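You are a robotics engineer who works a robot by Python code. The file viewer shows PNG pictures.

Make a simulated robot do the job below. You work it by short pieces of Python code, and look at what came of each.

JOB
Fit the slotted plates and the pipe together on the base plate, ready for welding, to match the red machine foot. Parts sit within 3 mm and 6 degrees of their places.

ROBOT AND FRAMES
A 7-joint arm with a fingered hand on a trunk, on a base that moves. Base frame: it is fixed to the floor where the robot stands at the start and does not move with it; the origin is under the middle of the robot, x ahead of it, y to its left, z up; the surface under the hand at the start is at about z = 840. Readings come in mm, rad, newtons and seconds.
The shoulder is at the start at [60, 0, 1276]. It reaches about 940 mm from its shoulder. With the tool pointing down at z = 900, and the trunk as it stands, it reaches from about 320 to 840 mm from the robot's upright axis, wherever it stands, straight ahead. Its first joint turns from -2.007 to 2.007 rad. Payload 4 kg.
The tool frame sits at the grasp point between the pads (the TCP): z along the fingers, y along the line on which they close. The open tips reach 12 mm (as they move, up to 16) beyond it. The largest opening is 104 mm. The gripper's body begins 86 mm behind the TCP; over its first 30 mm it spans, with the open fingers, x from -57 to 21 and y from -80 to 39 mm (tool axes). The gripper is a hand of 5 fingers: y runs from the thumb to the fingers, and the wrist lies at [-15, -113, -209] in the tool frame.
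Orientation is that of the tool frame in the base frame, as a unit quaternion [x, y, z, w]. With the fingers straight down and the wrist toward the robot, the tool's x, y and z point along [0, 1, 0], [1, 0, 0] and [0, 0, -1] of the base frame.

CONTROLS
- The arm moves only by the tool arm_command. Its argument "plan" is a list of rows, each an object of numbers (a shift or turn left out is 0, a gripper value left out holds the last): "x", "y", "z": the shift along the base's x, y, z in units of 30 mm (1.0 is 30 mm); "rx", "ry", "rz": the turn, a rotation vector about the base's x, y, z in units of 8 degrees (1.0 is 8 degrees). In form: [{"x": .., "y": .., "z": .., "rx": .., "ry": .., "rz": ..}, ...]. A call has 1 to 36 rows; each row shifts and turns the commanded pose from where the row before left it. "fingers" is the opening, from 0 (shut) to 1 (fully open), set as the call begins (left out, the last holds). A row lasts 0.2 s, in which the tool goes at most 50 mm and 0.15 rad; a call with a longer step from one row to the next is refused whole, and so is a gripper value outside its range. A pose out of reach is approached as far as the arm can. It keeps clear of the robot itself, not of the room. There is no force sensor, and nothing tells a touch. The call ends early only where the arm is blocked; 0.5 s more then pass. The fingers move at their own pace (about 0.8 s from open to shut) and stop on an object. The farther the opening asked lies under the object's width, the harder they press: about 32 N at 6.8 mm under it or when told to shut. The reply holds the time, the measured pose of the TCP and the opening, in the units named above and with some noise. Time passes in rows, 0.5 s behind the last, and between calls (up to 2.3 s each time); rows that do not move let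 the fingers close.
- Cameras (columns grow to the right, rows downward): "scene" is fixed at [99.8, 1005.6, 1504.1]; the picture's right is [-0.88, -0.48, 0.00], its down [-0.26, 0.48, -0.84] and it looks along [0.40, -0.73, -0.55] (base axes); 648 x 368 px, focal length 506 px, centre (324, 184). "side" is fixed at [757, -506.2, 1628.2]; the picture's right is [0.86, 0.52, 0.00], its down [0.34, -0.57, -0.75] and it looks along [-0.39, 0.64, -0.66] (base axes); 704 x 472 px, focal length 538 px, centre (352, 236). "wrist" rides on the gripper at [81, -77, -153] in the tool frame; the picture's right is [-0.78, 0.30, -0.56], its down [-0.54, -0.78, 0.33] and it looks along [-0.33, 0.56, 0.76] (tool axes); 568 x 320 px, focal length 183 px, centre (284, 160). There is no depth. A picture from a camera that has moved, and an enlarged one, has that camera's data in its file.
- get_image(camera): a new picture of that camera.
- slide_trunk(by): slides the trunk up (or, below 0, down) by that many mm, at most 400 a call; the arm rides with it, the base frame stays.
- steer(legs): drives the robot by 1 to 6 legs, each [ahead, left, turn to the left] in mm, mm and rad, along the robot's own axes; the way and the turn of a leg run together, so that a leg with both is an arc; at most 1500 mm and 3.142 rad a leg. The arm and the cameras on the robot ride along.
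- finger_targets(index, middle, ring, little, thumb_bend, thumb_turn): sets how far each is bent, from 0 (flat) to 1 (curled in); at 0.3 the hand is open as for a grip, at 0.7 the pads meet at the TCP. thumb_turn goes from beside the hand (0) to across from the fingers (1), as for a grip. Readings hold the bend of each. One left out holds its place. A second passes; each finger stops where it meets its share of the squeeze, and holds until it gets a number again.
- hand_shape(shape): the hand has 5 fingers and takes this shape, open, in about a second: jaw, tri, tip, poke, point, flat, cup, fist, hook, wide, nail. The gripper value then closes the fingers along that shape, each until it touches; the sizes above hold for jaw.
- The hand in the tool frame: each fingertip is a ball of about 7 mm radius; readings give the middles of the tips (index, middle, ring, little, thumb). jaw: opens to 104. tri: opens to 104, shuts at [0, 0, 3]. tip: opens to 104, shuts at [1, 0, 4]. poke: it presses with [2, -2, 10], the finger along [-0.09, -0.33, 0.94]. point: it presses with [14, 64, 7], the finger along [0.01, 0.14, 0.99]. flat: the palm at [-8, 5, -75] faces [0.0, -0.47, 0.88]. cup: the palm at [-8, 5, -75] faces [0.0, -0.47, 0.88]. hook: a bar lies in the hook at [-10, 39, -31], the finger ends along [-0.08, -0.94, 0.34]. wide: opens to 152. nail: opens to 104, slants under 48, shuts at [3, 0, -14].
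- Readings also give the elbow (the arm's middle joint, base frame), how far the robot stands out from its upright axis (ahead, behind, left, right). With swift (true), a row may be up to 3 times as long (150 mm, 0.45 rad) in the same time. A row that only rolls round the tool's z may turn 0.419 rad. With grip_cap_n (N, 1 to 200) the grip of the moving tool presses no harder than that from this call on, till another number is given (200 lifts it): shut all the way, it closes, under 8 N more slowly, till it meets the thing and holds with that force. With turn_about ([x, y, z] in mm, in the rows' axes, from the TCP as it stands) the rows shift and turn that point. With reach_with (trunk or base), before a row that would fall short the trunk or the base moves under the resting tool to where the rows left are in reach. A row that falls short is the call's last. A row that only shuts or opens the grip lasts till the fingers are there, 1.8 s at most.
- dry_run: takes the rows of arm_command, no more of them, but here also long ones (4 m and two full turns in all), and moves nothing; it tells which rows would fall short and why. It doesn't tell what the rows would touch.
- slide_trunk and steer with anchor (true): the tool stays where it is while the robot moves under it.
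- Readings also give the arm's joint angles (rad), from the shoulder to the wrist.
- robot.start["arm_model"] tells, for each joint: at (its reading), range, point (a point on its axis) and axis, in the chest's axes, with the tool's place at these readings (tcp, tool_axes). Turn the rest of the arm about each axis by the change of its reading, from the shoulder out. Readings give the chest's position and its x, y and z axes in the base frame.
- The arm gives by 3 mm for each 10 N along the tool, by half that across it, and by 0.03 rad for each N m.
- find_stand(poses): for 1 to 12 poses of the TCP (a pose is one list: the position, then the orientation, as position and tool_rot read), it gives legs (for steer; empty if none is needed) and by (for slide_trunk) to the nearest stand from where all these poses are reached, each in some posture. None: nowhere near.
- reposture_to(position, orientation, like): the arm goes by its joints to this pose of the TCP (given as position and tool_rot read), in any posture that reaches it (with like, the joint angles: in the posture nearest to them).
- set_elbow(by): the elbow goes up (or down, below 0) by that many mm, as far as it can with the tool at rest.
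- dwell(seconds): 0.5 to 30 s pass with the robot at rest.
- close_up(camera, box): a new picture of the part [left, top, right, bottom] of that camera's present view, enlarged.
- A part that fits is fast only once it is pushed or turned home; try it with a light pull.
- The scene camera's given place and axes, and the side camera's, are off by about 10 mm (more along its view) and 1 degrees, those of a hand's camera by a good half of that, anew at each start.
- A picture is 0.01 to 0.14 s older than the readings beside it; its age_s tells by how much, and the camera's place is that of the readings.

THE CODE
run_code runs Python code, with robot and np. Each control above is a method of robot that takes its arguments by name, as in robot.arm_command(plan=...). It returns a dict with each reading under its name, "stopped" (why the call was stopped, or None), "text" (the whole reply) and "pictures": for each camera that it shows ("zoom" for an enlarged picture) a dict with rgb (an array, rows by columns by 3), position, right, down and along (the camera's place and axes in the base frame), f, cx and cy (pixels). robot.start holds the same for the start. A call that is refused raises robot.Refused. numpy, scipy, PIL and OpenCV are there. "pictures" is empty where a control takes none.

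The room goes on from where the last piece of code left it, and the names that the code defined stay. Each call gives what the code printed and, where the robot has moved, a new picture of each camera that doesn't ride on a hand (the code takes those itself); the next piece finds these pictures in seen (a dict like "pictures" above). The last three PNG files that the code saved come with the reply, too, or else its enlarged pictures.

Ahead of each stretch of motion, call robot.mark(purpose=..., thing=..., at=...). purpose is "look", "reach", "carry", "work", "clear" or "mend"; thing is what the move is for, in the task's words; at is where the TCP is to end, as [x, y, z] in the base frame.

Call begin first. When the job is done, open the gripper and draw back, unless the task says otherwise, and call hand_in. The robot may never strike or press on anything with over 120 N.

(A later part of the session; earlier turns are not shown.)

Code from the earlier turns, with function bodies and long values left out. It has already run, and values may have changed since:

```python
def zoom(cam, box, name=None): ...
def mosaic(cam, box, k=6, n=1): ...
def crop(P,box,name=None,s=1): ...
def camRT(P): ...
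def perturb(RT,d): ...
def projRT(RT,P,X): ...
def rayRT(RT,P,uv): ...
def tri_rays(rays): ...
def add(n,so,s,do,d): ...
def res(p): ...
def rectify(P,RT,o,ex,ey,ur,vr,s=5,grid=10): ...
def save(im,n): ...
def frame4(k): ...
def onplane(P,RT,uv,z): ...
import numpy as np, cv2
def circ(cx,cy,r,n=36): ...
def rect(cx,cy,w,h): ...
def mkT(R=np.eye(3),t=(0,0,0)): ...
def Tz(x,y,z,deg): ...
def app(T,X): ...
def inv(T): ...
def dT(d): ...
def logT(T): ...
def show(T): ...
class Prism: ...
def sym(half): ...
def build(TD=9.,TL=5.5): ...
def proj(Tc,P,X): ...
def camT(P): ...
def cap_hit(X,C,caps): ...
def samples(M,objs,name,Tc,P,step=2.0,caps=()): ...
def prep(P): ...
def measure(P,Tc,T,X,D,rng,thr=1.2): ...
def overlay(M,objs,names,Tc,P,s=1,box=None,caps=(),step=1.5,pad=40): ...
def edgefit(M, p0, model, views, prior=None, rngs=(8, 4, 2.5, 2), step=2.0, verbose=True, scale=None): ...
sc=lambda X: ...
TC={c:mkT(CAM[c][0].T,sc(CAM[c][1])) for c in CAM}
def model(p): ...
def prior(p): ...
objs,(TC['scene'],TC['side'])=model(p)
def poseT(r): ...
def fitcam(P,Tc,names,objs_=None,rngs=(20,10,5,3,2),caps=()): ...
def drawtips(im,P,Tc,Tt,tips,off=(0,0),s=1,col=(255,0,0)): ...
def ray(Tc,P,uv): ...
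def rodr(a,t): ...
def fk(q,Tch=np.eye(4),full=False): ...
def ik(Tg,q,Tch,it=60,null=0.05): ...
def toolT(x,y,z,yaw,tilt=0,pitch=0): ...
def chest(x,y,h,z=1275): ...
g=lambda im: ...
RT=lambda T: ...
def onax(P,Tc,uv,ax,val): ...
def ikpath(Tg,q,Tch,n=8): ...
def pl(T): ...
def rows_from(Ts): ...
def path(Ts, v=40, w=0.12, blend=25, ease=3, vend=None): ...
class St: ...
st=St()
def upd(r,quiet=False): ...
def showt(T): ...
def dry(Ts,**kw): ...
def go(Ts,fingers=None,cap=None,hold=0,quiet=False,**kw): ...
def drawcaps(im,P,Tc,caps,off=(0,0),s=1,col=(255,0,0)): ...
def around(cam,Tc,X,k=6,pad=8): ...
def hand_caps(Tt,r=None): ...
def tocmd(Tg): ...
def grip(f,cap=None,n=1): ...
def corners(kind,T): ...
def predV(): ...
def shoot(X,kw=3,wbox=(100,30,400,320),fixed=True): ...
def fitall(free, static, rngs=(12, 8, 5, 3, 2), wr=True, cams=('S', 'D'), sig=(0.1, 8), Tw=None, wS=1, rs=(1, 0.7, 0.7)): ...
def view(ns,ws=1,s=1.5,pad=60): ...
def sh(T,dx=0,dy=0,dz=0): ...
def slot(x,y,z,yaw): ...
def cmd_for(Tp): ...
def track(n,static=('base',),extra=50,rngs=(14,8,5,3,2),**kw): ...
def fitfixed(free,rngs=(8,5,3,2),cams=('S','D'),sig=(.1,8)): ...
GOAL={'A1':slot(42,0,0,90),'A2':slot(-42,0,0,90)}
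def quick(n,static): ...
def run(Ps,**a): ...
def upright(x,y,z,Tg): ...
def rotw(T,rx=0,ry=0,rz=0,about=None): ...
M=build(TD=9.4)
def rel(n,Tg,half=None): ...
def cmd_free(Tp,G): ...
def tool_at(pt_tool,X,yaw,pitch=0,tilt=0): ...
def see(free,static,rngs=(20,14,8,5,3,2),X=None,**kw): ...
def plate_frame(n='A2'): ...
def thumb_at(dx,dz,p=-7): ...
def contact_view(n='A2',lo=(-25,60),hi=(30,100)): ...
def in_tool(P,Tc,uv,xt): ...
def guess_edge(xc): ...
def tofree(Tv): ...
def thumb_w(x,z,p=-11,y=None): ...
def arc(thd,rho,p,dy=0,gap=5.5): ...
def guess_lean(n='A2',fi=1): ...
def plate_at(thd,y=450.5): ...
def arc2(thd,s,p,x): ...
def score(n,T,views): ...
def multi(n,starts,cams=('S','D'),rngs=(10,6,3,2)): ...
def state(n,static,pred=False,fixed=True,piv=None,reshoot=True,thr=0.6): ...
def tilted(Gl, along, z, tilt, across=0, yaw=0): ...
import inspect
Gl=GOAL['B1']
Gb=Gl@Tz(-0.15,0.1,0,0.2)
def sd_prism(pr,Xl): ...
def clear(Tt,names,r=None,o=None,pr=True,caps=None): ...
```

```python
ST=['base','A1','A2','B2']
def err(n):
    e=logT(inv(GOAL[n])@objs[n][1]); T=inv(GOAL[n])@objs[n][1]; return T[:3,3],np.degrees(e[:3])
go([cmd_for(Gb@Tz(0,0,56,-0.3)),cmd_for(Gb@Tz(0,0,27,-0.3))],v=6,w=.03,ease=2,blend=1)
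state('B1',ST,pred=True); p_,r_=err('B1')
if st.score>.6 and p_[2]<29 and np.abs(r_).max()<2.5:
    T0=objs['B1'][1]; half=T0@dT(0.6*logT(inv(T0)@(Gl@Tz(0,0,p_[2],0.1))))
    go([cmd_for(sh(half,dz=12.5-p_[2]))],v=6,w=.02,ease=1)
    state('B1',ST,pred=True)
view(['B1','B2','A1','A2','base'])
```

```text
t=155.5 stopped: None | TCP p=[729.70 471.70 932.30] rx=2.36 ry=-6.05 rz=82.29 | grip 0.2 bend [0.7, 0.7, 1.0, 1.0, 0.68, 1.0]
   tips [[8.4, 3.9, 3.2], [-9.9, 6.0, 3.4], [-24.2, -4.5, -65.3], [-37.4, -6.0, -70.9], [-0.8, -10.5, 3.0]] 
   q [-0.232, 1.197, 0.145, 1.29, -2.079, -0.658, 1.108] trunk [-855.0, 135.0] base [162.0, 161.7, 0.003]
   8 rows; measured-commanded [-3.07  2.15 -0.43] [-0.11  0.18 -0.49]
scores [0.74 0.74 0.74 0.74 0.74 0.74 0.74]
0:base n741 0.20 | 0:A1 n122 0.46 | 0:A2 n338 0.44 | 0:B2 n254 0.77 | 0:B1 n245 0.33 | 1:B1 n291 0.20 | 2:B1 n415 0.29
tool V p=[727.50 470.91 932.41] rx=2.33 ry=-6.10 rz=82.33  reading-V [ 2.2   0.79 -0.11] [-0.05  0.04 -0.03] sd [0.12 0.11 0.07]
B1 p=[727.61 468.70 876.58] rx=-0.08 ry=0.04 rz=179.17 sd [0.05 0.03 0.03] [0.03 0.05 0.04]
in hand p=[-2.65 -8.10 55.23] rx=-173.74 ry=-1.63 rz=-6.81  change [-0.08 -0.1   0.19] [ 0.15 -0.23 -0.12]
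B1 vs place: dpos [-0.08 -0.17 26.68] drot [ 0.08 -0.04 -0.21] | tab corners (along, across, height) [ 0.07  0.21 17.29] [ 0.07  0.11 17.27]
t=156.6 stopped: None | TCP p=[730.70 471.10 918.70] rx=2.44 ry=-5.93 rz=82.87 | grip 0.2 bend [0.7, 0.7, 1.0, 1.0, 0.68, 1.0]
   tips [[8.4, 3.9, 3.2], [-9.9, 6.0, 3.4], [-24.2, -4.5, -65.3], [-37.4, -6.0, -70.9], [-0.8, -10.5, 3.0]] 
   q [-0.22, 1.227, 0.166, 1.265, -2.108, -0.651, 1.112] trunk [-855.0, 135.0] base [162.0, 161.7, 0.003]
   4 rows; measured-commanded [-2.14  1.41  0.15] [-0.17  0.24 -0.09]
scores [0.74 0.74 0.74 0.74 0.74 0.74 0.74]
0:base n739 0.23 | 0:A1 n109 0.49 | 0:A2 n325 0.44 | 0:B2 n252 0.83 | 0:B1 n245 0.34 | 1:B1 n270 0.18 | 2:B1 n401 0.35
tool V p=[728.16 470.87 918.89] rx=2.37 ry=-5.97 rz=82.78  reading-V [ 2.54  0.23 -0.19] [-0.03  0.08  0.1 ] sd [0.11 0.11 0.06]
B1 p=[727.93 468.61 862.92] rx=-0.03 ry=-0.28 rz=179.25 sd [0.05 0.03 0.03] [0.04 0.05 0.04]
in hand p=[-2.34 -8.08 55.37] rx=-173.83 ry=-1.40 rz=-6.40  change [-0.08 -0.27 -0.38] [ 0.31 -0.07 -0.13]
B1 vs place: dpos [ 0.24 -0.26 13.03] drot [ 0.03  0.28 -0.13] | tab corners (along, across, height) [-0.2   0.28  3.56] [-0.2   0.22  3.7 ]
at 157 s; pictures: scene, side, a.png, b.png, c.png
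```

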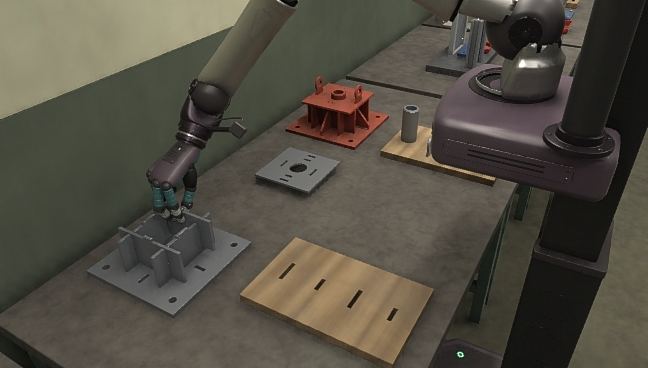

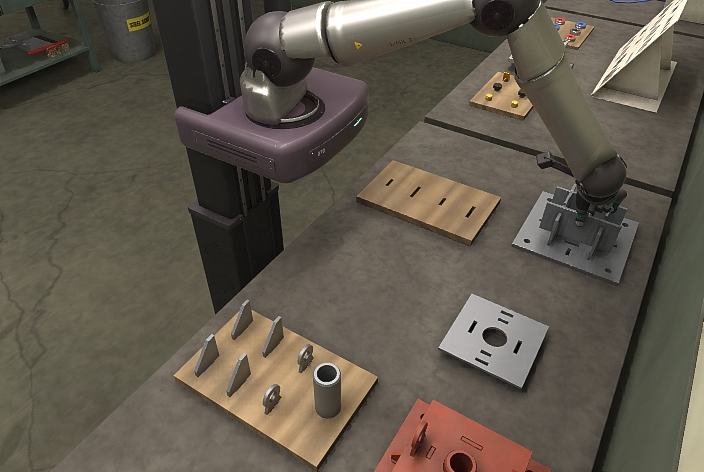

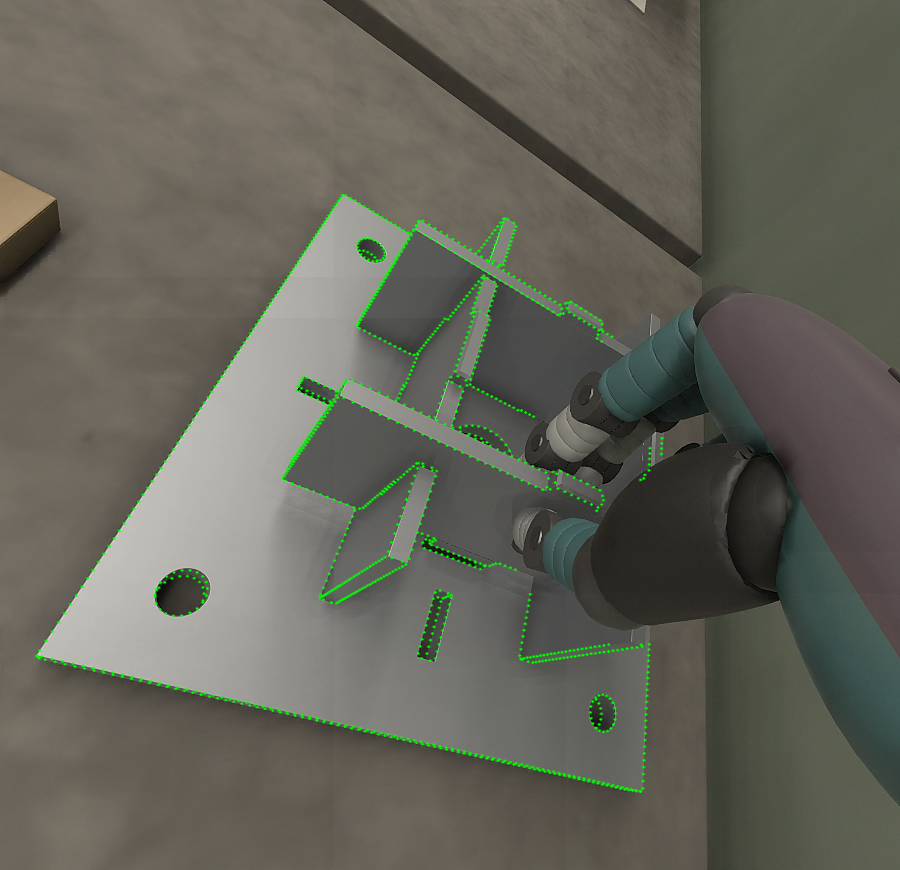

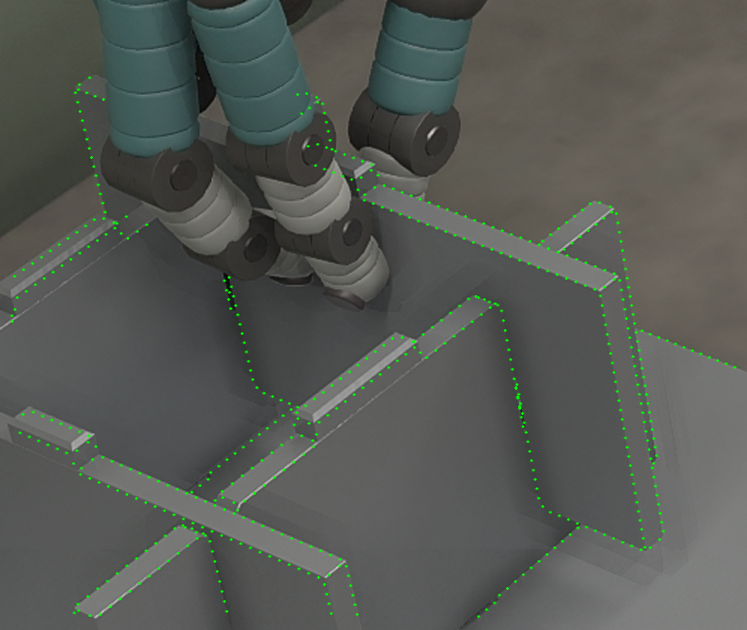

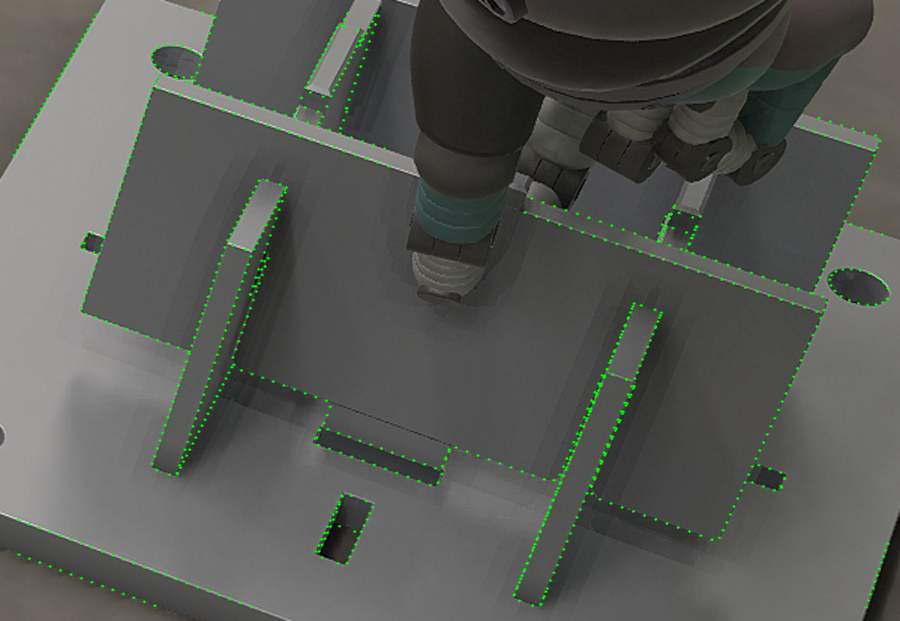

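```python
go([sh(st.cmd,dx=-0.15,dy=0.15,dz=-14.0)],v=4,ease=1)
state('B1',ST,pred=True); view(['B1','B2','A1','A2','base'])
print(show(objs['g1'][1]))
```

```text
t=158.0 stopped: None | TCP p=[729.80 471.40 906.60] rx=2.33 ry=-6.06 rz=82.87 | grip 0.3 bend [0.7, 0.7, 1.0, 1.0, 0.68, 1.0]
   tips [[8.4, 3.9, 3.2], [-8.6, 5.8, 3.9], [-24.2, -4.5, -65.3], [-37.4, -6.0, -70.9], [-0.8, -10.5, 3.0]] 
   q [-0.218, 1.258, 0.168, 1.248, -2.098, -0.644, 1.093] trunk [-855.0, 135.0] base [162.0, 161.7, 0.003]
   5 rows; measured-commanded [-2.89  1.56  2.05] [-0.06  0.12 -0.1 ]
scores [0.74 0.74 0.74 0.74 0.74 0.74 0.74]
0:base n730 0.26 | 0:A1 n97 0.43 | 0:A2 n336 0.40 | 0:B2 n256 0.79 | 0:B1 n217 0.34 | 1:B1 n261 0.17 | 2:B1 n393 0.29
tool V p=[727.90 470.96 906.01] rx=2.33 ry=-6.04 rz=82.80  reading-V [1.9  0.44 0.59] [ 0.01 -0.    0.07] sd [0.11 0.11 0.06]
B1 p=[727.95 468.82 850.19] rx=-0.18 ry=0.00 rz=179.31 sd [0.06 0.04 0.04] [0.04 0.06 0.04]
in hand p=[-2.56 -7.98 55.22] rx=-173.91 ry=-1.64 rz=-6.47  change [-0.08  0.24  0.04] [-0.24 -0.06  0.15]
B1 vs place: dpos [ 0.26 -0.05  0.3 ] drot [ 0.18 -0.   -0.07] | tab corners (along, across, height) [-0.26  0.03 -9.1 ] [-0.26 -0.   -9.1 ]
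p=[278.62 -86.37 857.90] rx=0.00 ry=0.00 rz=89.26
at 158 s; pictures: scene, side, a.png, b.png, c.png
```

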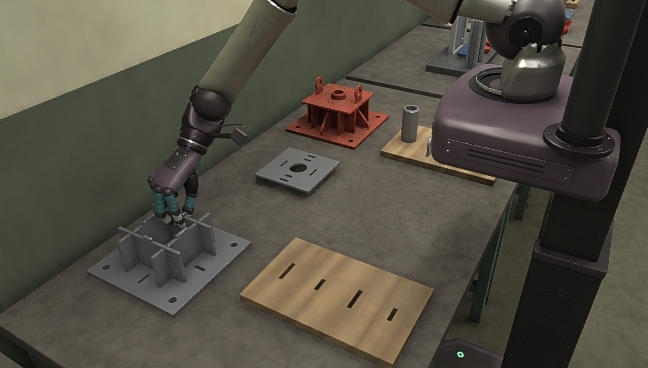

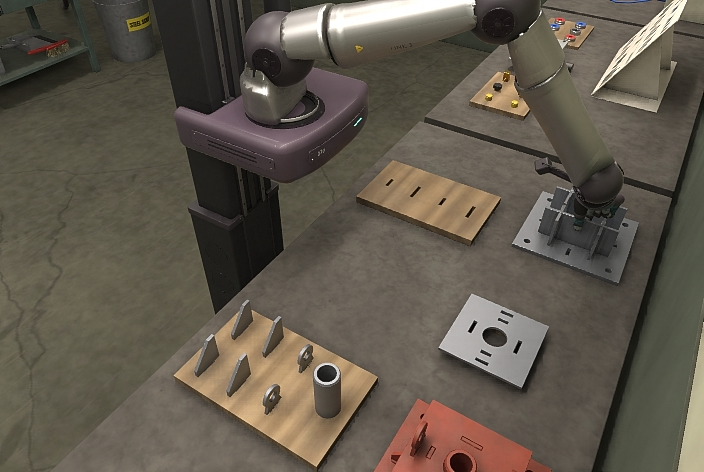

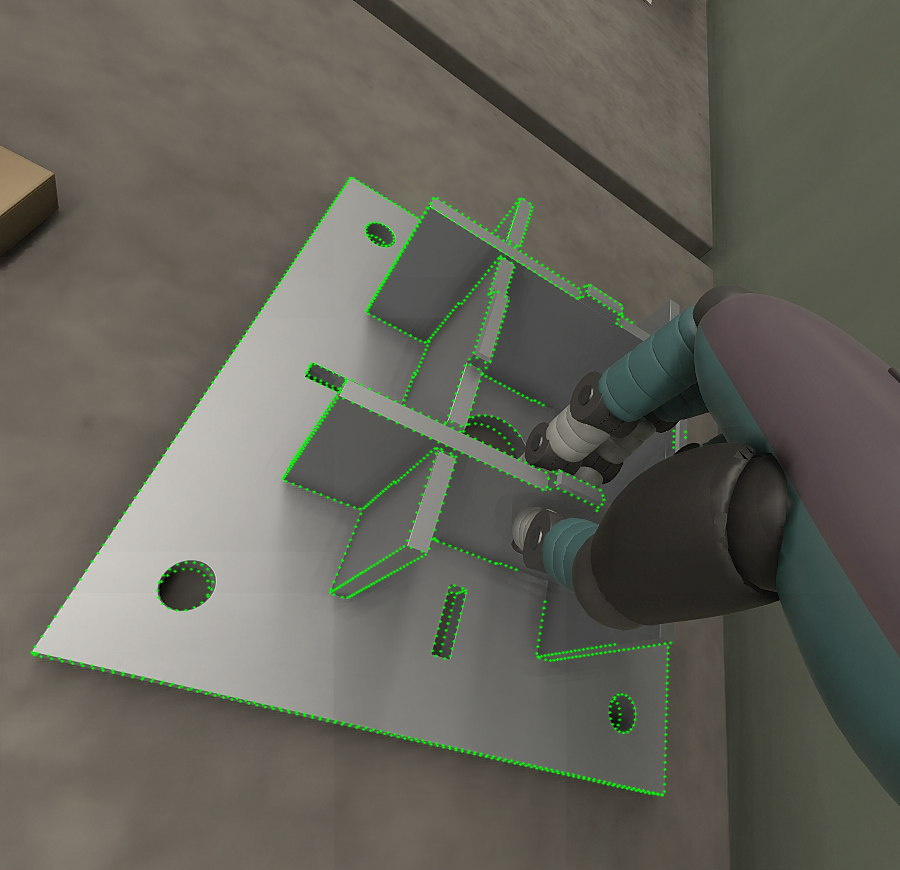

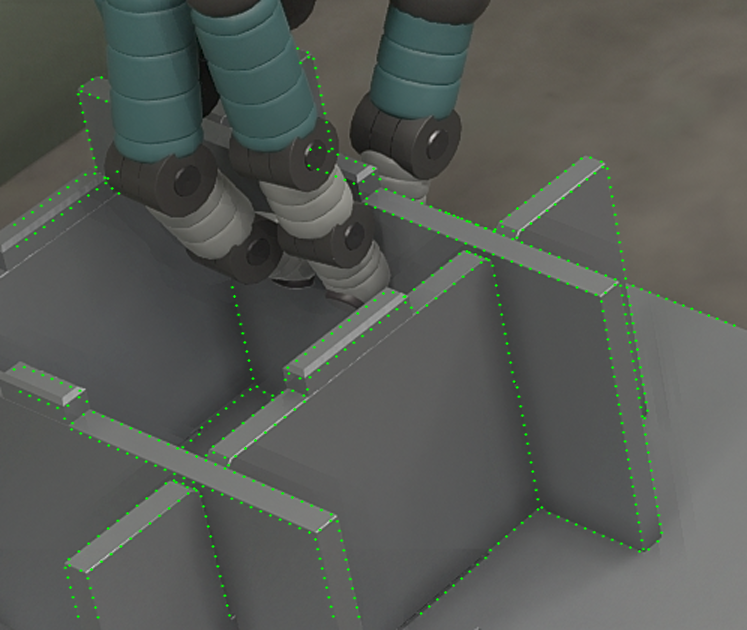

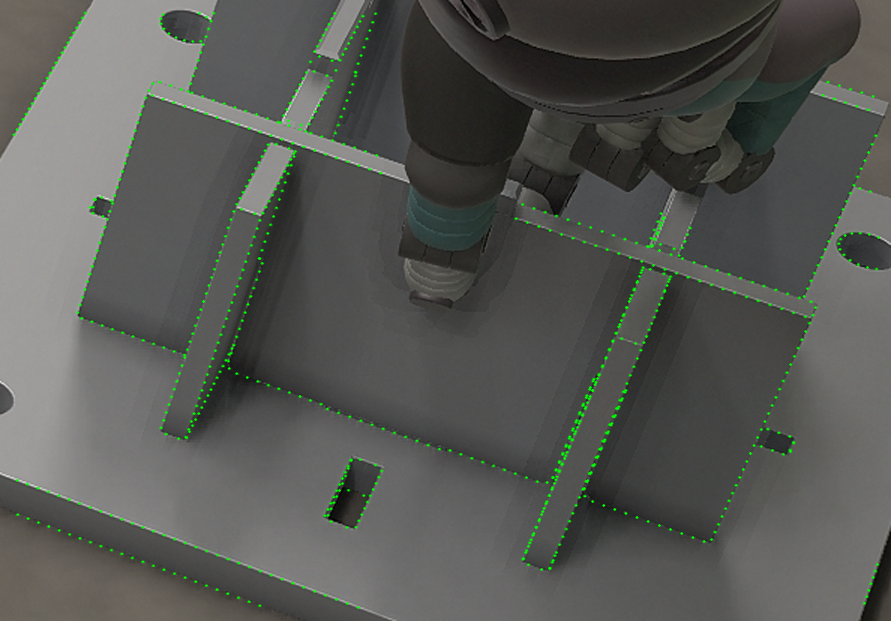

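```python
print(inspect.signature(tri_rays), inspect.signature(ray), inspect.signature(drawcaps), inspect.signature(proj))
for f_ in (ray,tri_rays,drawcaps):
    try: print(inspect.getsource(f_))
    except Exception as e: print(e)
def rayP(Tc,P,uv):
    d=Tc[:3,:3]@np.array([(uv[0]-P['cx'])/P['f'],(uv[1]-P['cy'])/P['f'],1.]); return Tc[:3,3],d/np.linalg.norm(d)
def tri2(rs):
    A=sum(np.eye(3)-np.outer(d,d) for o,d in rs); b=sum((np.eye(3)-np.outer(d,d))@o for o,d in rs); X=np.linalg.solve(A,b)
    return X,[round(float(np.linalg.norm(np.cross(X-o,d))),1) for o,d in rs]
for nm,us,uw in (('idx PIP',(315,152),(586,392)),('idx DIP',(352,235),(536,443)),('thumb IP',(437,138),(538,537))):
    X,e=tri2([rayP(TC['scene'],st.S,np.array(us)/1.5),rayP(st.Tw,st.W,uw)]); print(nm,app(inv(st.V),X),e)
print([(np.round(app(inv(st.V),c)),r_) for c,r_ in hand_caps(st.V)][:15:5],[(np.round(app(inv(st.V),c)),r_) for c,r_ in hand_caps(st.V)][60:75:5])
Xb=app(st.V,np.array([[x,y,z] for x in (-70,110) for y in (-180,70) for z in (-280,20)]))
S2=around('scene',TC['scene'],Xb,k=4); D2=around('side',TC['side'],Xb,k=4)
def circs(P,Tc,caps):
    im=P['rgb'].copy()
    for c,r_ in caps:
        uv=proj(Tc,P,np.array([c]))[0]; z=app(inv(Tc),c)[2]; cv2.circle(im,(int(uv[0]),int(uv[1])),int(r_*P['f']/z),(0,255,0),1,cv2.LINE_AA)
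    return im
cp=hand_caps(st.V); cp=[c for i,c in enumerate(cp) if i>=75 or i%5 in (0,4)]+[(st.Tw[:3,3],20)]
save(circs(S2,TC['scene'],cp),'a.png'); save(circs(D2,TC['side'],cp),'b.png')
```

```text
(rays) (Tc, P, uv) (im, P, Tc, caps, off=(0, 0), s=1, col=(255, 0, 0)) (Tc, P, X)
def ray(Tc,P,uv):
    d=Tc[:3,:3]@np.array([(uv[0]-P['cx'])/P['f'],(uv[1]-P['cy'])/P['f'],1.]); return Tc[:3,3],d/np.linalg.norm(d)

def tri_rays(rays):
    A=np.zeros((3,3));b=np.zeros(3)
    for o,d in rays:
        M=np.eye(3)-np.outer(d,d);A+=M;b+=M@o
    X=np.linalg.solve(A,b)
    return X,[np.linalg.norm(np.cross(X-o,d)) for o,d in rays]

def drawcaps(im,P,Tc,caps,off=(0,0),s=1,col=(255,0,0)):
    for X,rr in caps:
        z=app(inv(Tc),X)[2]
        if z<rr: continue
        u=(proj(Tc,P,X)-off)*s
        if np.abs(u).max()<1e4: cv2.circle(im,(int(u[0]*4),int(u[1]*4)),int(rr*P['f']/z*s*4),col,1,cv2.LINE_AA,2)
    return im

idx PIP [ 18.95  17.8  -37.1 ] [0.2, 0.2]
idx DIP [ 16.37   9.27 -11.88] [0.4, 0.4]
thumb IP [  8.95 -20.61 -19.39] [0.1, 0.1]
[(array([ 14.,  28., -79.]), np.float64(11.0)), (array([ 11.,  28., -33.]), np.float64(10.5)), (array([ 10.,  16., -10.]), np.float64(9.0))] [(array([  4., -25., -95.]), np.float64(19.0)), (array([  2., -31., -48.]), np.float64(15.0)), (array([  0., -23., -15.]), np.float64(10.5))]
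at 158 s; pictures: a.png, b.png
```

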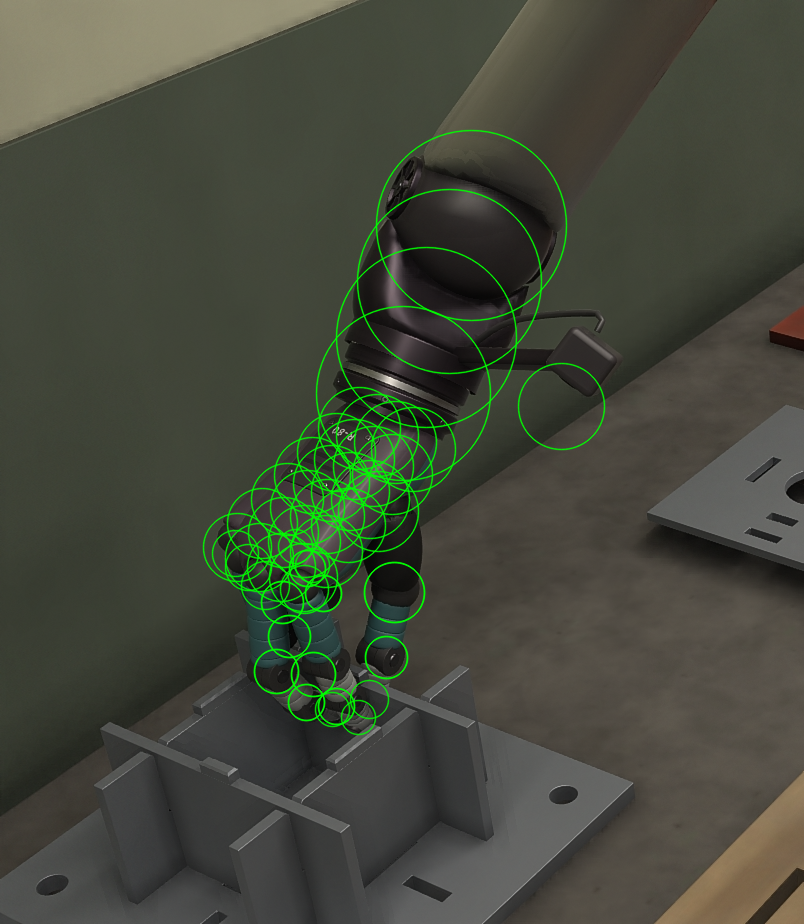

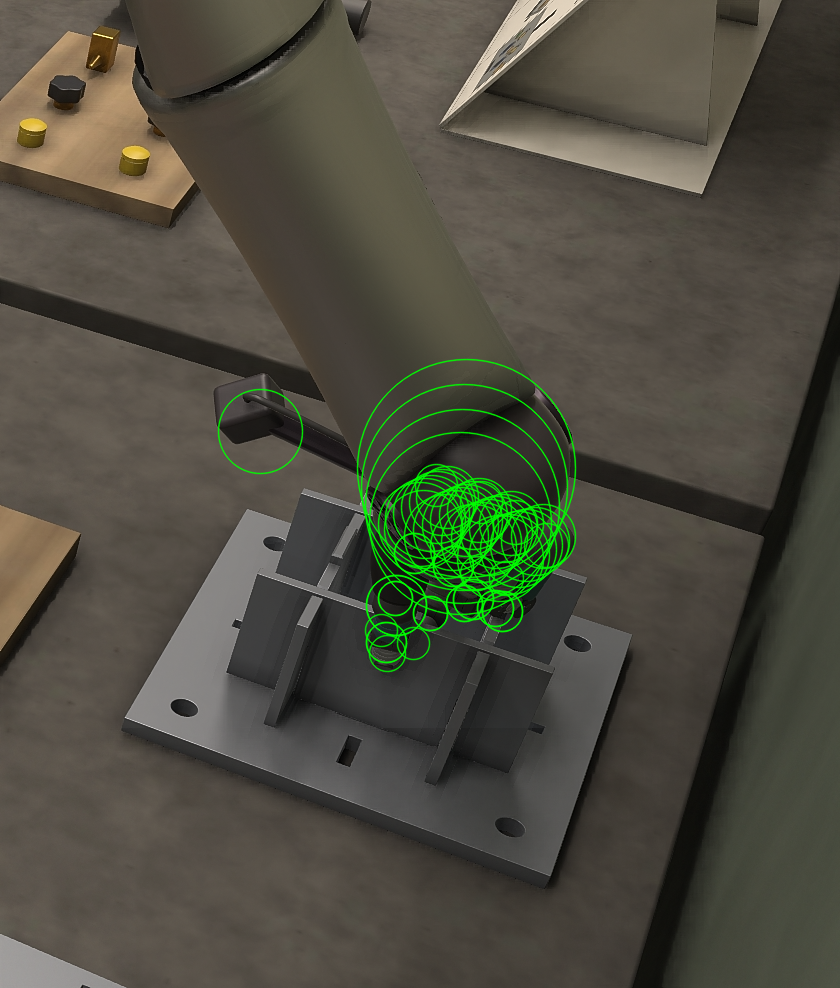

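```python
def on_tool_x(Tc,P,uv,x):
    o,d=rayP(Tc,P,uv); o=app(inv(st.V),o); d=st.V[:3,:3].T@d; t=(x-o[0])/d[0]; return o+t*d
for nm,us,x in (('mid PIP',(187,180),1.5),('mid DIP',(257,250),0)): print(nm,on_tool_x(TC['scene'],st.S,np.array(us)/1.5,x))
def onz(Tc,P,uv,z):
    o,d=rayP(Tc,P,uv); return o+d*(z-o[2])/d[2]
for uv in ((763,538),(636,985),(790,540),(665,985)): print(uv,onz(TC['side'],D2,uv,839.9))
for uv in ((0,810),(803,218)): print(uv,onz(TC['scene'],S2,uv,839.9))
Wf=mosaic('wrist',[0,0,568,320],2); save(Wf['rgb'],'a.png')
Df=mosaic('side',[560,0,704,472],2); save(Df['rgb'],'b.png')
# cream/green line as seen by the scene camera, for several wall distances
for xw in (870,880,890,900,920):
    out=[]
    for uv in ((0,148),(360,0)):
        o,d=rayP(TC['scene'],S2,uv); out.append(o+d*(xw-o[0])/d[0])
    print(xw,np.round(out,0).tolist())
```

```text
mid PIP [  1.5   37.19 -33.14]
mid DIP [ 0.   21.85 -8.29]
(763, 538) [892.25 771.68 839.9 ]
(636, 985) [887.5  357.97 839.9 ]
(790, 540) [906.47 778.15 839.9 ]
(665, 985) [899.46 365.29 839.9 ]
(0, 810) [892.99 563.23 839.9 ]
(803, 218) [ 921.25 -239.05  839.9 ]
870 [[870.0, 478.0, 1166.0], [870.0, 249.0, 1166.0]]
880 [[880.0, 471.0, 1162.0], [880.0, 239.0, 1162.0]]
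890 [[890.0, 464.0, 1158.0], [890.0, 229.0, 1157.0]]
900 [[900.0, 457.0, 1153.0], [900.0, 219.0, 1153.0]]
920 [[920.0, 443.0, 1144.0], [920.0, 200.0, 1144.0]]
at 158 s; pictures: a.png, b.png
```

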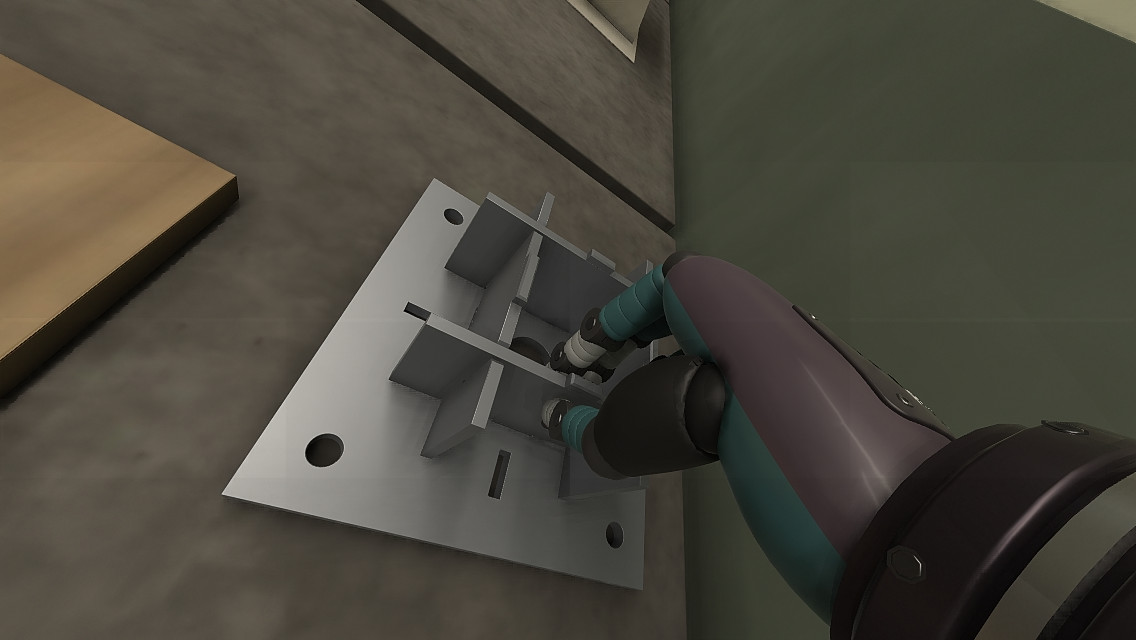

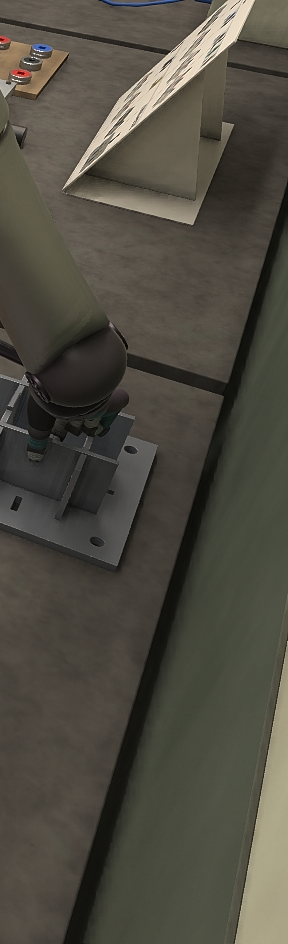

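```python
def plane_of(Tc,P,uvs):
    (o,d1),(_,d2)=[rayP(Tc,P,u) for u in uvs]; n=np.cross(d1,d2); n/=np.linalg.norm(n); return n,n@o
# find the boundary in the side crop
im=Df['rgb'].astype(int); pts=[]
for v in (700,780,860,930):
    row=im[v,:,0]; u=np.argmax(np.diff(row[200:]))+200+1; pts.append((u,v+.5))
print(pts)
n1,c1=plane_of(TC['side'],Df,[pts[0],pts[-1]])
im=S2['rgb'].astype(int); p2=[]
for u in (10,300):
    col=im[:200,u,0]; v=np.argmin(np.diff(col))+1; p2.append((u+.5,v))
n2,c2=plane_of(TC['scene'],S2,p2)
for y in (0,250,500):
    xz=np.linalg.solve([[n1[0],n1[2]],[n2[0],n2[2]]],[c1-n1[1]*y,c2-n2[1]*y]); print(y,xz)
```

```text
[(np.int64(277), 700.5), (np.int64(263), 780.5), (np.int64(249), 860.5), (np.int64(237), 930.5)]
0 [ 901.15 1150.19]
250 [ 905.04 1150.82]
500 [ 908.92 1151.45]
at 158 s; pictures: none, as the robot has not moved
```

```python
print(showt(toolT(0,0,0,0,10,0)), toolT(0,0,0,0,10,0)[:3,2])
q0=np.array(st.r['joint angles'])
def trunk_clear(q,Tch):
    T,ps,ax=fk(q,Tch,True); bx,by=Tch[0,3],Tch[1,3]; dz=Tch[2,3]-1276
    lo=np.array([bx-200,by-125,1070+dz]); hi=np.array([bx+150,by+125,1170+dz]); out=[]
    el=ps[3]; wr=app(T,[-15,-113,-209])
    pts=[(app(T,[90,-92,-172]),25),(wr,46),(app(T,[-15,-62,-138]),42),(app(T,[-15,20,-80]),45)]+[(wr+(el-wr)*t,48) for t in (.2,.4,.6)]
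    return min(np.linalg.norm(np.maximum(np.maximum(lo-p,p-hi),0))-r_ for p,r_ in pts)
seq=[('up',(732,470,980,83)),('g4',(352,-170,900,0)),('-y',(732,446,893,0)),('g2',(353,-80,900,0)),('+x',(797,510,893,90)),('g3',(282,-170,900,0)),('-x',(667,511,893,-90)),('g1 -180',(282,-80,900,-180)),('+y',(733,576,893,0)),('top',(677,133,870,0)),('pipe',(497,-135,945,0)),('l1',(423,-88,900,0)),('l2',(421,-178,900,0)),('lug',(733,573,970,90))]
for b in ((162,162),(162,245),(162,215),(200,230),(120,230)):
    Tch=chest(b[0],b[1]+3,0,1276); q=q0.copy(); print(b)
    for nm,P in seq:
        T=fk(q,Tch); y0=np.degrees(np.arctan2(T[1,1],T[0,1]))
        if nm=='+y' and y0>0: y0-=360
        if nm=='up': q,e=ik(toolT(*P),q,Tch,it=100)
        else:
            for t in np.linspace(0,1,13)[1:]:
                p=T[:3,3]*(1-t)+np.array(P[:3])*t+[0,0,80*np.sin(np.pi*t)]
                q,e=ik(toolT(*p,y0+(P[3]-y0)*t),q,Tch,it=20 if t<1 else 60)
        print('  ',nm,np.round(q,2),'err %.1f'%e,'trunk %.0f'%trunk_clear(q,Tch))
```

```text
p=[0.00 0.00 0.00] rx=10.00 ry=0.00 rz=0.00 [ 0.    0.17 -0.98]
(162, 162)
   up [-0.61  1.12 -0.41  1.32 -1.77 -0.9   1.15] err 0.0 trunk 272
   g4 [ 0.96  1.2  -0.62  1.97 -1.36 -1.18  0.26] err 0.0 trunk 95
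   -y [-0.93  1.24 -0.48  1.51  0.91 -0.04 -0.05] err 0.0 trunk 208
   g2 [ 0.97  1.15 -0.49  2.23 -1.22 -1.12 -0.01] err 0.0 trunk 5
   +x [-0.54  1.54 -0.5   0.69 -1.78 -1.03  1.33] err 0.0 trunk 288
   g3 [ 1.1   1.24 -0.69  1.96 -1.45 -1.28  0.16] err 0.0 trunk 95
   -x [-0.55  1.59  0.78  0.73  1.94 -1.66 -0.39] err 0.0 trunk 264
   g1 -180 [ 1.19  1.05  0.27  2.15  1.94 -0.84  0.2 ] err 0.0 trunk 72
   +y [-0.42  1.43  0.68  1.14  1.34 -0.86 -1.31] err 0.0 trunk 244
   top [ 0.53  1.2   0.42  1.93  0.19 -0.57 -0.69] err 0.0 trunk 182
   pipe [ 1.74  1.12  0.74  2.01 -0.73  0.02 -0.67] err 0.0 trunk 101
   l1 [ 1.77  1.14  0.5   2.17 -0.97 -0.23 -0.59] err 0.0 trunk 17
   l2 [ 1.95  1.26  0.71  1.91 -0.2   0.14 -1.48] err 0.4 trunk 104
   lug [-0.17  1.36  0.76  1.01 -0.2   0.64 -1.14] err 0.0 trunk 294
(162, 245)
   up [-0.46  1.07 -0.38  1.42 -1.8  -0.95  1.  ] err 0.0 trunk 280
   g4 [ 1.01  1.26 -0.66  1.69 -1.46 -1.21  0.48] err 0.0 trunk 178
   -y [-0.67  1.15 -0.3   1.66  0.4  -0.21  0.21] err 0.0 trunk 211
   g2 [ 1.    1.16 -0.55  1.99 -1.38 -1.12  0.23] err 0.0 trunk 88
   +x [-0.46  1.47 -0.5   0.87 -1.75 -1.08  1.13] err 0.0 trunk 290
   g3 [ 1.14  1.3  -0.72  1.68 -1.51 -1.3   0.39] err 0.0 trunk 178
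   -x [-0.4   1.42  0.62  1.09  2.03 -1.47 -0.33] err 0.0 trunk 252
   g1 -180 [ 1.27  1.06  0.23  1.94  2.03 -0.89 -0.08] err 0.0 trunk 147
   +y [-0.3   1.31  0.56  1.4   1.24 -0.74 -1.14] err 0.0 trunk 236
   top [ 0.75  1.21  0.42  1.87 -0.   -0.43 -0.69] err 0.0 trunk 170
   pipe [ 1.79  1.2   0.8   1.76 -0.36  0.25 -1.12] err 0.0 trunk 167
   l1 [ 1.95  1.25  0.7   1.93 -0.16  0.12 -1.5 ] err 0.0 trunk 97
   l2 [ 1.83  1.24  0.6   1.63  0.23  0.36 -1.82] err 0.0 trunk 187
   lug [ 0.01  1.28  0.72  1.21 -0.1   0.61 -1.3 ] err 0.0 trunk 297
(162, 215)
   up [-0.51  1.08 -0.39  1.39 -1.79 -0.93  1.05] err 0.0 trunk 276
   g4 [ 0.99  1.23 -0.65  1.8  -1.43 -1.2   0.4 ] err 0.0 trunk 148
   -y [-0.75  1.17 -0.34  1.62  0.56 -0.16  0.12] err 0.0 trunk 209
   g2 [ 0.99  1.15 -0.53  2.08 -1.33 -1.11  0.14] err 0.0 trunk 58
   +x [-0.49  1.49 -0.5   0.82 -1.75 -1.06  1.2 ] err 0.0 trunk 289
   g3 [ 1.12  1.27 -0.71  1.79 -1.49 -1.29  0.31] err 0.0 trunk 148
   -x [-0.44  1.48  0.68  0.98  2.   -1.54 -0.34] err 0.0 trunk 256
   g1 -180 [ 1.24  1.05  0.24  2.02  2.   -0.87  0.02] err 0.0 trunk 122
   +y [-0.34  1.35  0.6   1.31  1.28 -0.79 -1.2 ] err 0.0 trunk 238
   top [ 0.67  1.2   0.42  1.9   0.07 -0.48 -0.69] err 0.0 trunk 173
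   pipe [ 1.79  1.18  0.79  1.85 -0.48  0.18 -0.99] err 0.0 trunk 141
   l1 [ 1.95  1.25  0.7   2.02 -0.38  0.04 -1.29] err 0.0 trunk 68
   l2 [ 1.88  1.25  0.65  1.74  0.12  0.28 -1.75] err 0.0 trunk 157
   lug [-0.06  1.3   0.73  1.15 -0.12  0.61 -1.25] err 0.0 trunk 296
(200, 230)
   up [-0.47  0.99 -0.3   1.56 -1.79 -0.85  0.94] err 0.0 trunk 258
   g4 [ 1.08  1.26 -0.67  1.74 -1.49 -1.24  0.38] err 0.0 trunk 163
   -y [-0.67  1.11 -0.2   1.76  0.63 -0.31 -0.03] err 0.0 trunk 195
   g2 [ 1.07  1.18 -0.59  2.03 -1.41 -1.17  0.14] err 0.0 trunk 73
   +x [-0.5   1.37 -0.41  1.07 -1.76 -0.99  1.04] err 0.0 trunk 275
   g3 [ 1.21  1.3  -0.74  1.71 -1.54 -1.34  0.31] err 0.0 trunk 163
   -x [-0.4   1.42  0.7   1.18  1.99 -1.5  -0.22] err 0.0 trunk 241
   g1 -180 [ 1.27  1.03  0.13  2.03  1.97 -0.78 -0.04] err 0.0 trunk 127
   +y [-0.37  1.27  0.54  1.47  1.23 -0.77 -1.02] err 0.0 trunk 223
   top [ 0.7   1.17  0.34  1.99 -0.11 -0.54 -0.54] err 0.0 trunk 149
   pipe [ 1.93  1.21  0.84  1.85 -0.53  0.25 -1.04] err 0.0 trunk 138
   l1 [ 1.95  1.21  0.65  2.    0.29  0.13 -2.01] err 31.0 trunk 75
   l2 [ 1.87  1.19  0.51  1.71  0.46  0.39 -2.08] err 0.0 trunk 171
   lug [-0.04  1.2   0.66  1.34  0.03  0.5  -1.34] err 0.0 trunk 284
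(120, 230)
   up [-0.48  1.17 -0.47  1.22 -1.79 -1.03  1.12] err 0.0 trunk 290
   g4 [ 0.92  1.24 -0.64  1.73 -1.4  -1.16  0.5 ] err 0.0 trunk 163
   -y [-0.69  1.22 -0.38  1.5   0.26 -0.09  0.39] err 0.0 trunk 224
   g2 [ 0.91  1.14 -0.51  2.02 -1.3  -1.06  0.25] err 0.0 trunk 73
   +x [-0.41  1.62 -0.62  0.51 -1.72 -1.16  1.34] err 0.0 trunk 308
   g3 [ 1.04  1.27 -0.7   1.75 -1.45 -1.26  0.4 ] err 0.0 trunk 163
   -x [-0.44  1.51  0.62  0.84  2.03 -1.54 -0.47] err 0.0 trunk 268
   g1 -180 [ 1.24  1.09  0.34  1.91  2.05 -0.99 -0.02] err 0.0 trunk 149
   +y [-0.28  1.4   0.64  1.21  1.3  -0.76 -1.34] err 0.0 trunk 252
   top [ 0.69  1.24  0.47  1.75  0.2  -0.37 -0.86] err 0.0 trunk 193
   pipe [ 1.65  1.17  0.74  1.74 -0.24  0.19 -1.13] err 0.0 trunk 179
   l1 [ 1.82  1.25  0.7   1.94 -0.26  0.04 -1.31] err 0.0 trunk 97
   l2 [ 1.79  1.28  0.68  1.65  0.01  0.29 -1.57] err 0.0 trunk 180
   lug [-0.04  1.38  0.78  0.96 -0.19  0.74 -1.26] err 0.0 trunk 311
at 158 s; pictures: none, as the robot has not moved
```

```python
robot.mark(purpose='clear',thing='second slotted plate (slots down)',at=[725,455,980])
grip(0.3)
go([sh(st.cmd,dz=45),sh(st.cmd,dx=-8,dy=-25,dz=75)],v=35,ease=2)
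robot.mark(purpose='reach',thing='gusset plate',at=[353,-170,902])
upd(robot.hand_shape(shape='tip'))
T_before=st.T.copy()
upd(robot.steer(legs=[[0,80,0]]))
dTm=st.T@inv(T_before); print(show(dTm), st.T[:3,3]-T_before[:3,3])
```

```text
t=159.7 stopped: None | TCP p=[731.40 470.20 905.40] rx=2.33 ry=-6.06 rz=82.87 | grip 30.8 bend [0.57, 0.58, 0.95, 0.97, 0.58, 1.0]
   tips [[8.7, 22.8, 4.2], [-9.6, 23.4, 4.7], [-25.1, -7.2, -56.4], [-35.9, -8.8, -62.6], [-0.5, -22.5, 3.0]] 
   q [-0.22, 1.262, 0.166, 1.244, -2.098, -0.646, 1.093] trunk [-855.0, 135.0] base [162.0, 161.7, 0.003]
t=161.2 stopped: None | TCP p=[720.80 444.60 979.10] rx=2.33 ry=-6.06 rz=82.87 | grip 30.8 bend [0.57, 0.58, 0.95, 0.97, 0.58, 1.0]
   tips [[8.7, 22.8, 4.2], [-8.0, 23.0, 3.9], [-25.1, -7.2, -56.4], [-35.9, -8.8, -62.6], [-0.5, -22.5, 3.0]] 
   q [-0.187, 1.066, 0.145, 1.396, -2.117, -0.698, 1.129] trunk [-855.0, 135.0] base [162.0, 161.7, 0.003]
   5 rows; measured-commanded [-3.89 -0.24 -0.45] [-0.06  0.12 -0.1 ]
t=162.1 stopped: None | TCP p=[721.00 444.50 979.30] rx=2.33 ry=-6.06 rz=82.87 | grip 98.6 bend [0.3, 0.91, 0.95, 0.97, 0.34, 0.98]
   tips [[1.1, 59.1, 1.7], [-9.2, -2.3, -46.0], [-25.1, -7.2, -56.4], [-35.9, -8.8, -62.6], [-0.1, -59.1, 2.1]] 
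   q [-0.187, 1.065, 0.143, 1.396, -2.119, -0.698, 1.131] trunk [-855.0, 135.0] base [162.0, 161.7, 0.003]
t=163.5 stopped: None | TCP p=[721.70 527.10 979.90] rx=2.43 ry=-5.82 rz=82.99 | grip 98.9 bend [0.3, 0.93, 0.95, 0.97, 0.34, 0.98]
   tips [[-0.1, 59.3, 1.9], [-9.4, -4.5, -46.0], [-25.1, -7.2, -56.4], [-35.9, -8.8, -62.6], [-0.2, -60.8, 1.3]] 
   q [-0.188, 1.066, 0.143, 1.396, -2.119, -0.698, 1.131] trunk [-856.0, 134.0] base [162.8, 241.1, -0.003]
p=[-0.41 77.29 3.85] rx=-0.22 ry=0.12 rz=0.12 [ 0.7 82.6  0.6]
at 164 s; pictures: scene, side
```

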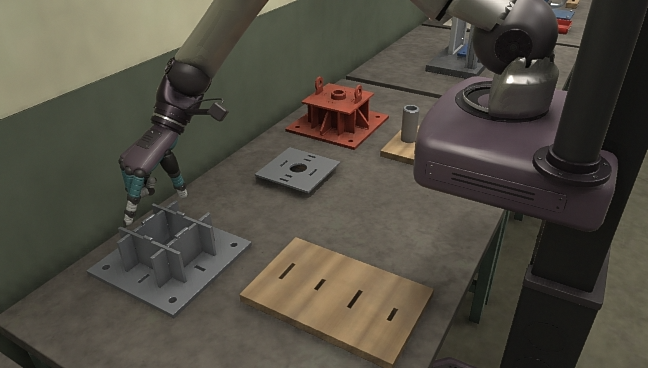

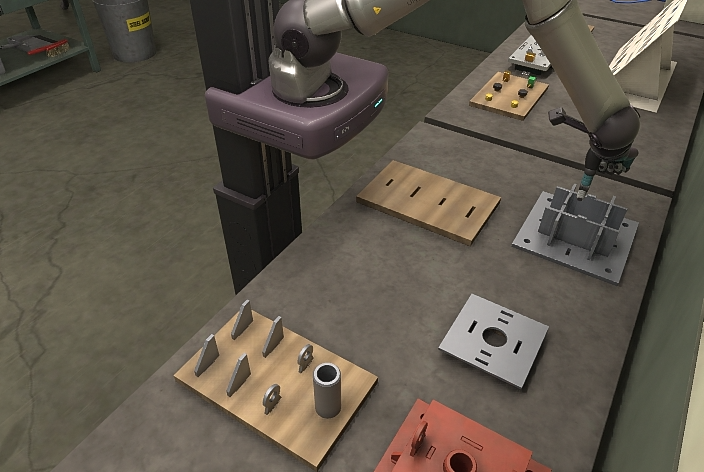

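```python
st.cmd=mkT(st.T[:3,:3]@T_before[:3,:3].T@st.cmd[:3,:3],st.cmd[:3,3]+st.T[:3,3]-T_before[:3,3])
WALLS=['A1','A2','B1','B2']
see(WALLS,['base'],rngs=(10,6,3,2))
for n in WALLS: rel(n,GOAL[n])
print('V-cmd',st.V[:3,3]-st.cmd[:3,3])
GOAL['g4']=slot(0,-72,0,90); GOAL['g2']=slot(72,0,0,180); GOAL['g3']=slot(-72,0,0,0); GOAL['g1']=slot(0,72,0,-90)
def gpose(n,a=8,h=40,th=10,dy=0,flip=False,dz=0):
    T=objs[n][1]; X=app(T,[a,0,h+dz]); yaw=np.degrees(np.arctan2(T[1,0],T[0,0]))-90
    Tt=tool_at([0.5,-dy,3.5],X,yaw+(-180 if flip else 0),tilt=-th if flip else th); return Tt
hv=tocmd(gpose('g4',dz=20)); print(showt(hv))
W=[sh(hv,dx=120,dy=170,dz=75),sh(hv,dz=45),hv]; kw=dict(v=48,w=.14,blend=30)
o=dry(W,**kw)
view(WALLS+['base'])
```

```text
0:base n669 0.15 | 0:A1 n253 0.23 | 0:A2 n332 0.25 | 0:B1 n314 0.49 | 0:B2 n299 0.35 | 1:A1 n276 0.24 | 1:A2 n328 0.29 | 1:B1 n336 0.18 | 1:B2 n374 0.21 | 2:A1 n386 0.21 | 2:A2 n321 0.25 | 2:B1 n431 0.27 | 2:B2 n260 0.22
tool V p=[719.26 526.02 979.45] rx=2.38 ry=-5.95 rz=82.77  reading-V [2.44 1.08 0.45] [-0.12  0.06  0.22] sd [0.14 0.15 0.09]
A1 p=[770.40 510.50 850.16] rx=-0.15 ry=0.01 rz=89.56 sd [0.04 0.04 0.02] [0.05 0.04 0.04]
A2 p=[686.14 510.94 850.18] rx=-0.12 ry=0.02 rz=89.30 sd [0.04 0.04 0.02] [0.05 0.05 0.04]
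B1 p=[727.92 468.78 850.21] rx=-0.09 ry=0.01 rz=179.32 sd [0.05 0.03 0.03] [0.04 0.05 0.03]
B2 p=[728.41 552.69 850.16] rx=0.01 ry=0.02 rz=179.69 sd [0.05 0.04 0.03] [0.05 0.06 0.03]
A1 vs place: dpos [0.26 0.09 0.26] drot [-0.01 -0.15  0.17] | tab corners (along, across, height) [ 0.09 -0.36 -9.13] [ 0.09 -0.22 -9.14]
A2 vs place: dpos [-0.   -0.38  0.28] drot [-0.02 -0.12 -0.08] | tab corners (along, across, height) [-0.38  0.01 -9.11] [-0.38 -0.05 -9.12]
B1 vs place: dpos [ 0.24 -0.08  0.31] drot [ 0.09 -0.01 -0.07] | tab corners (along, across, height) [-0.24  0.08 -9.08] [-0.24  0.05 -9.09]
B2 vs place: dpos [-0.19 -0.17  0.27] drot [-0.01 -0.02  0.31] | tab corners (along, across, height) [ 0.18  0.1  -9.13] [ 0.18  0.25 -9.14]
V-cmd [-6.13 -1.42 -0.69]
p=[353.41 -169.28 921.95] rx=9.97 ry=0.01 rz=-0.42
20 rows: every row is in reach
fingertips at the last pose, as now bent (base frame): [[409.0, -171.0, 920.0], [346.0, -188.0, 967.0], [343.0, -205.0, 973.0], [340.0, -217.0, 977.0], [290.0, -170.0, 921.0]]
at 164 s; pictures: scene, side, a.png, b.png, c.png
```

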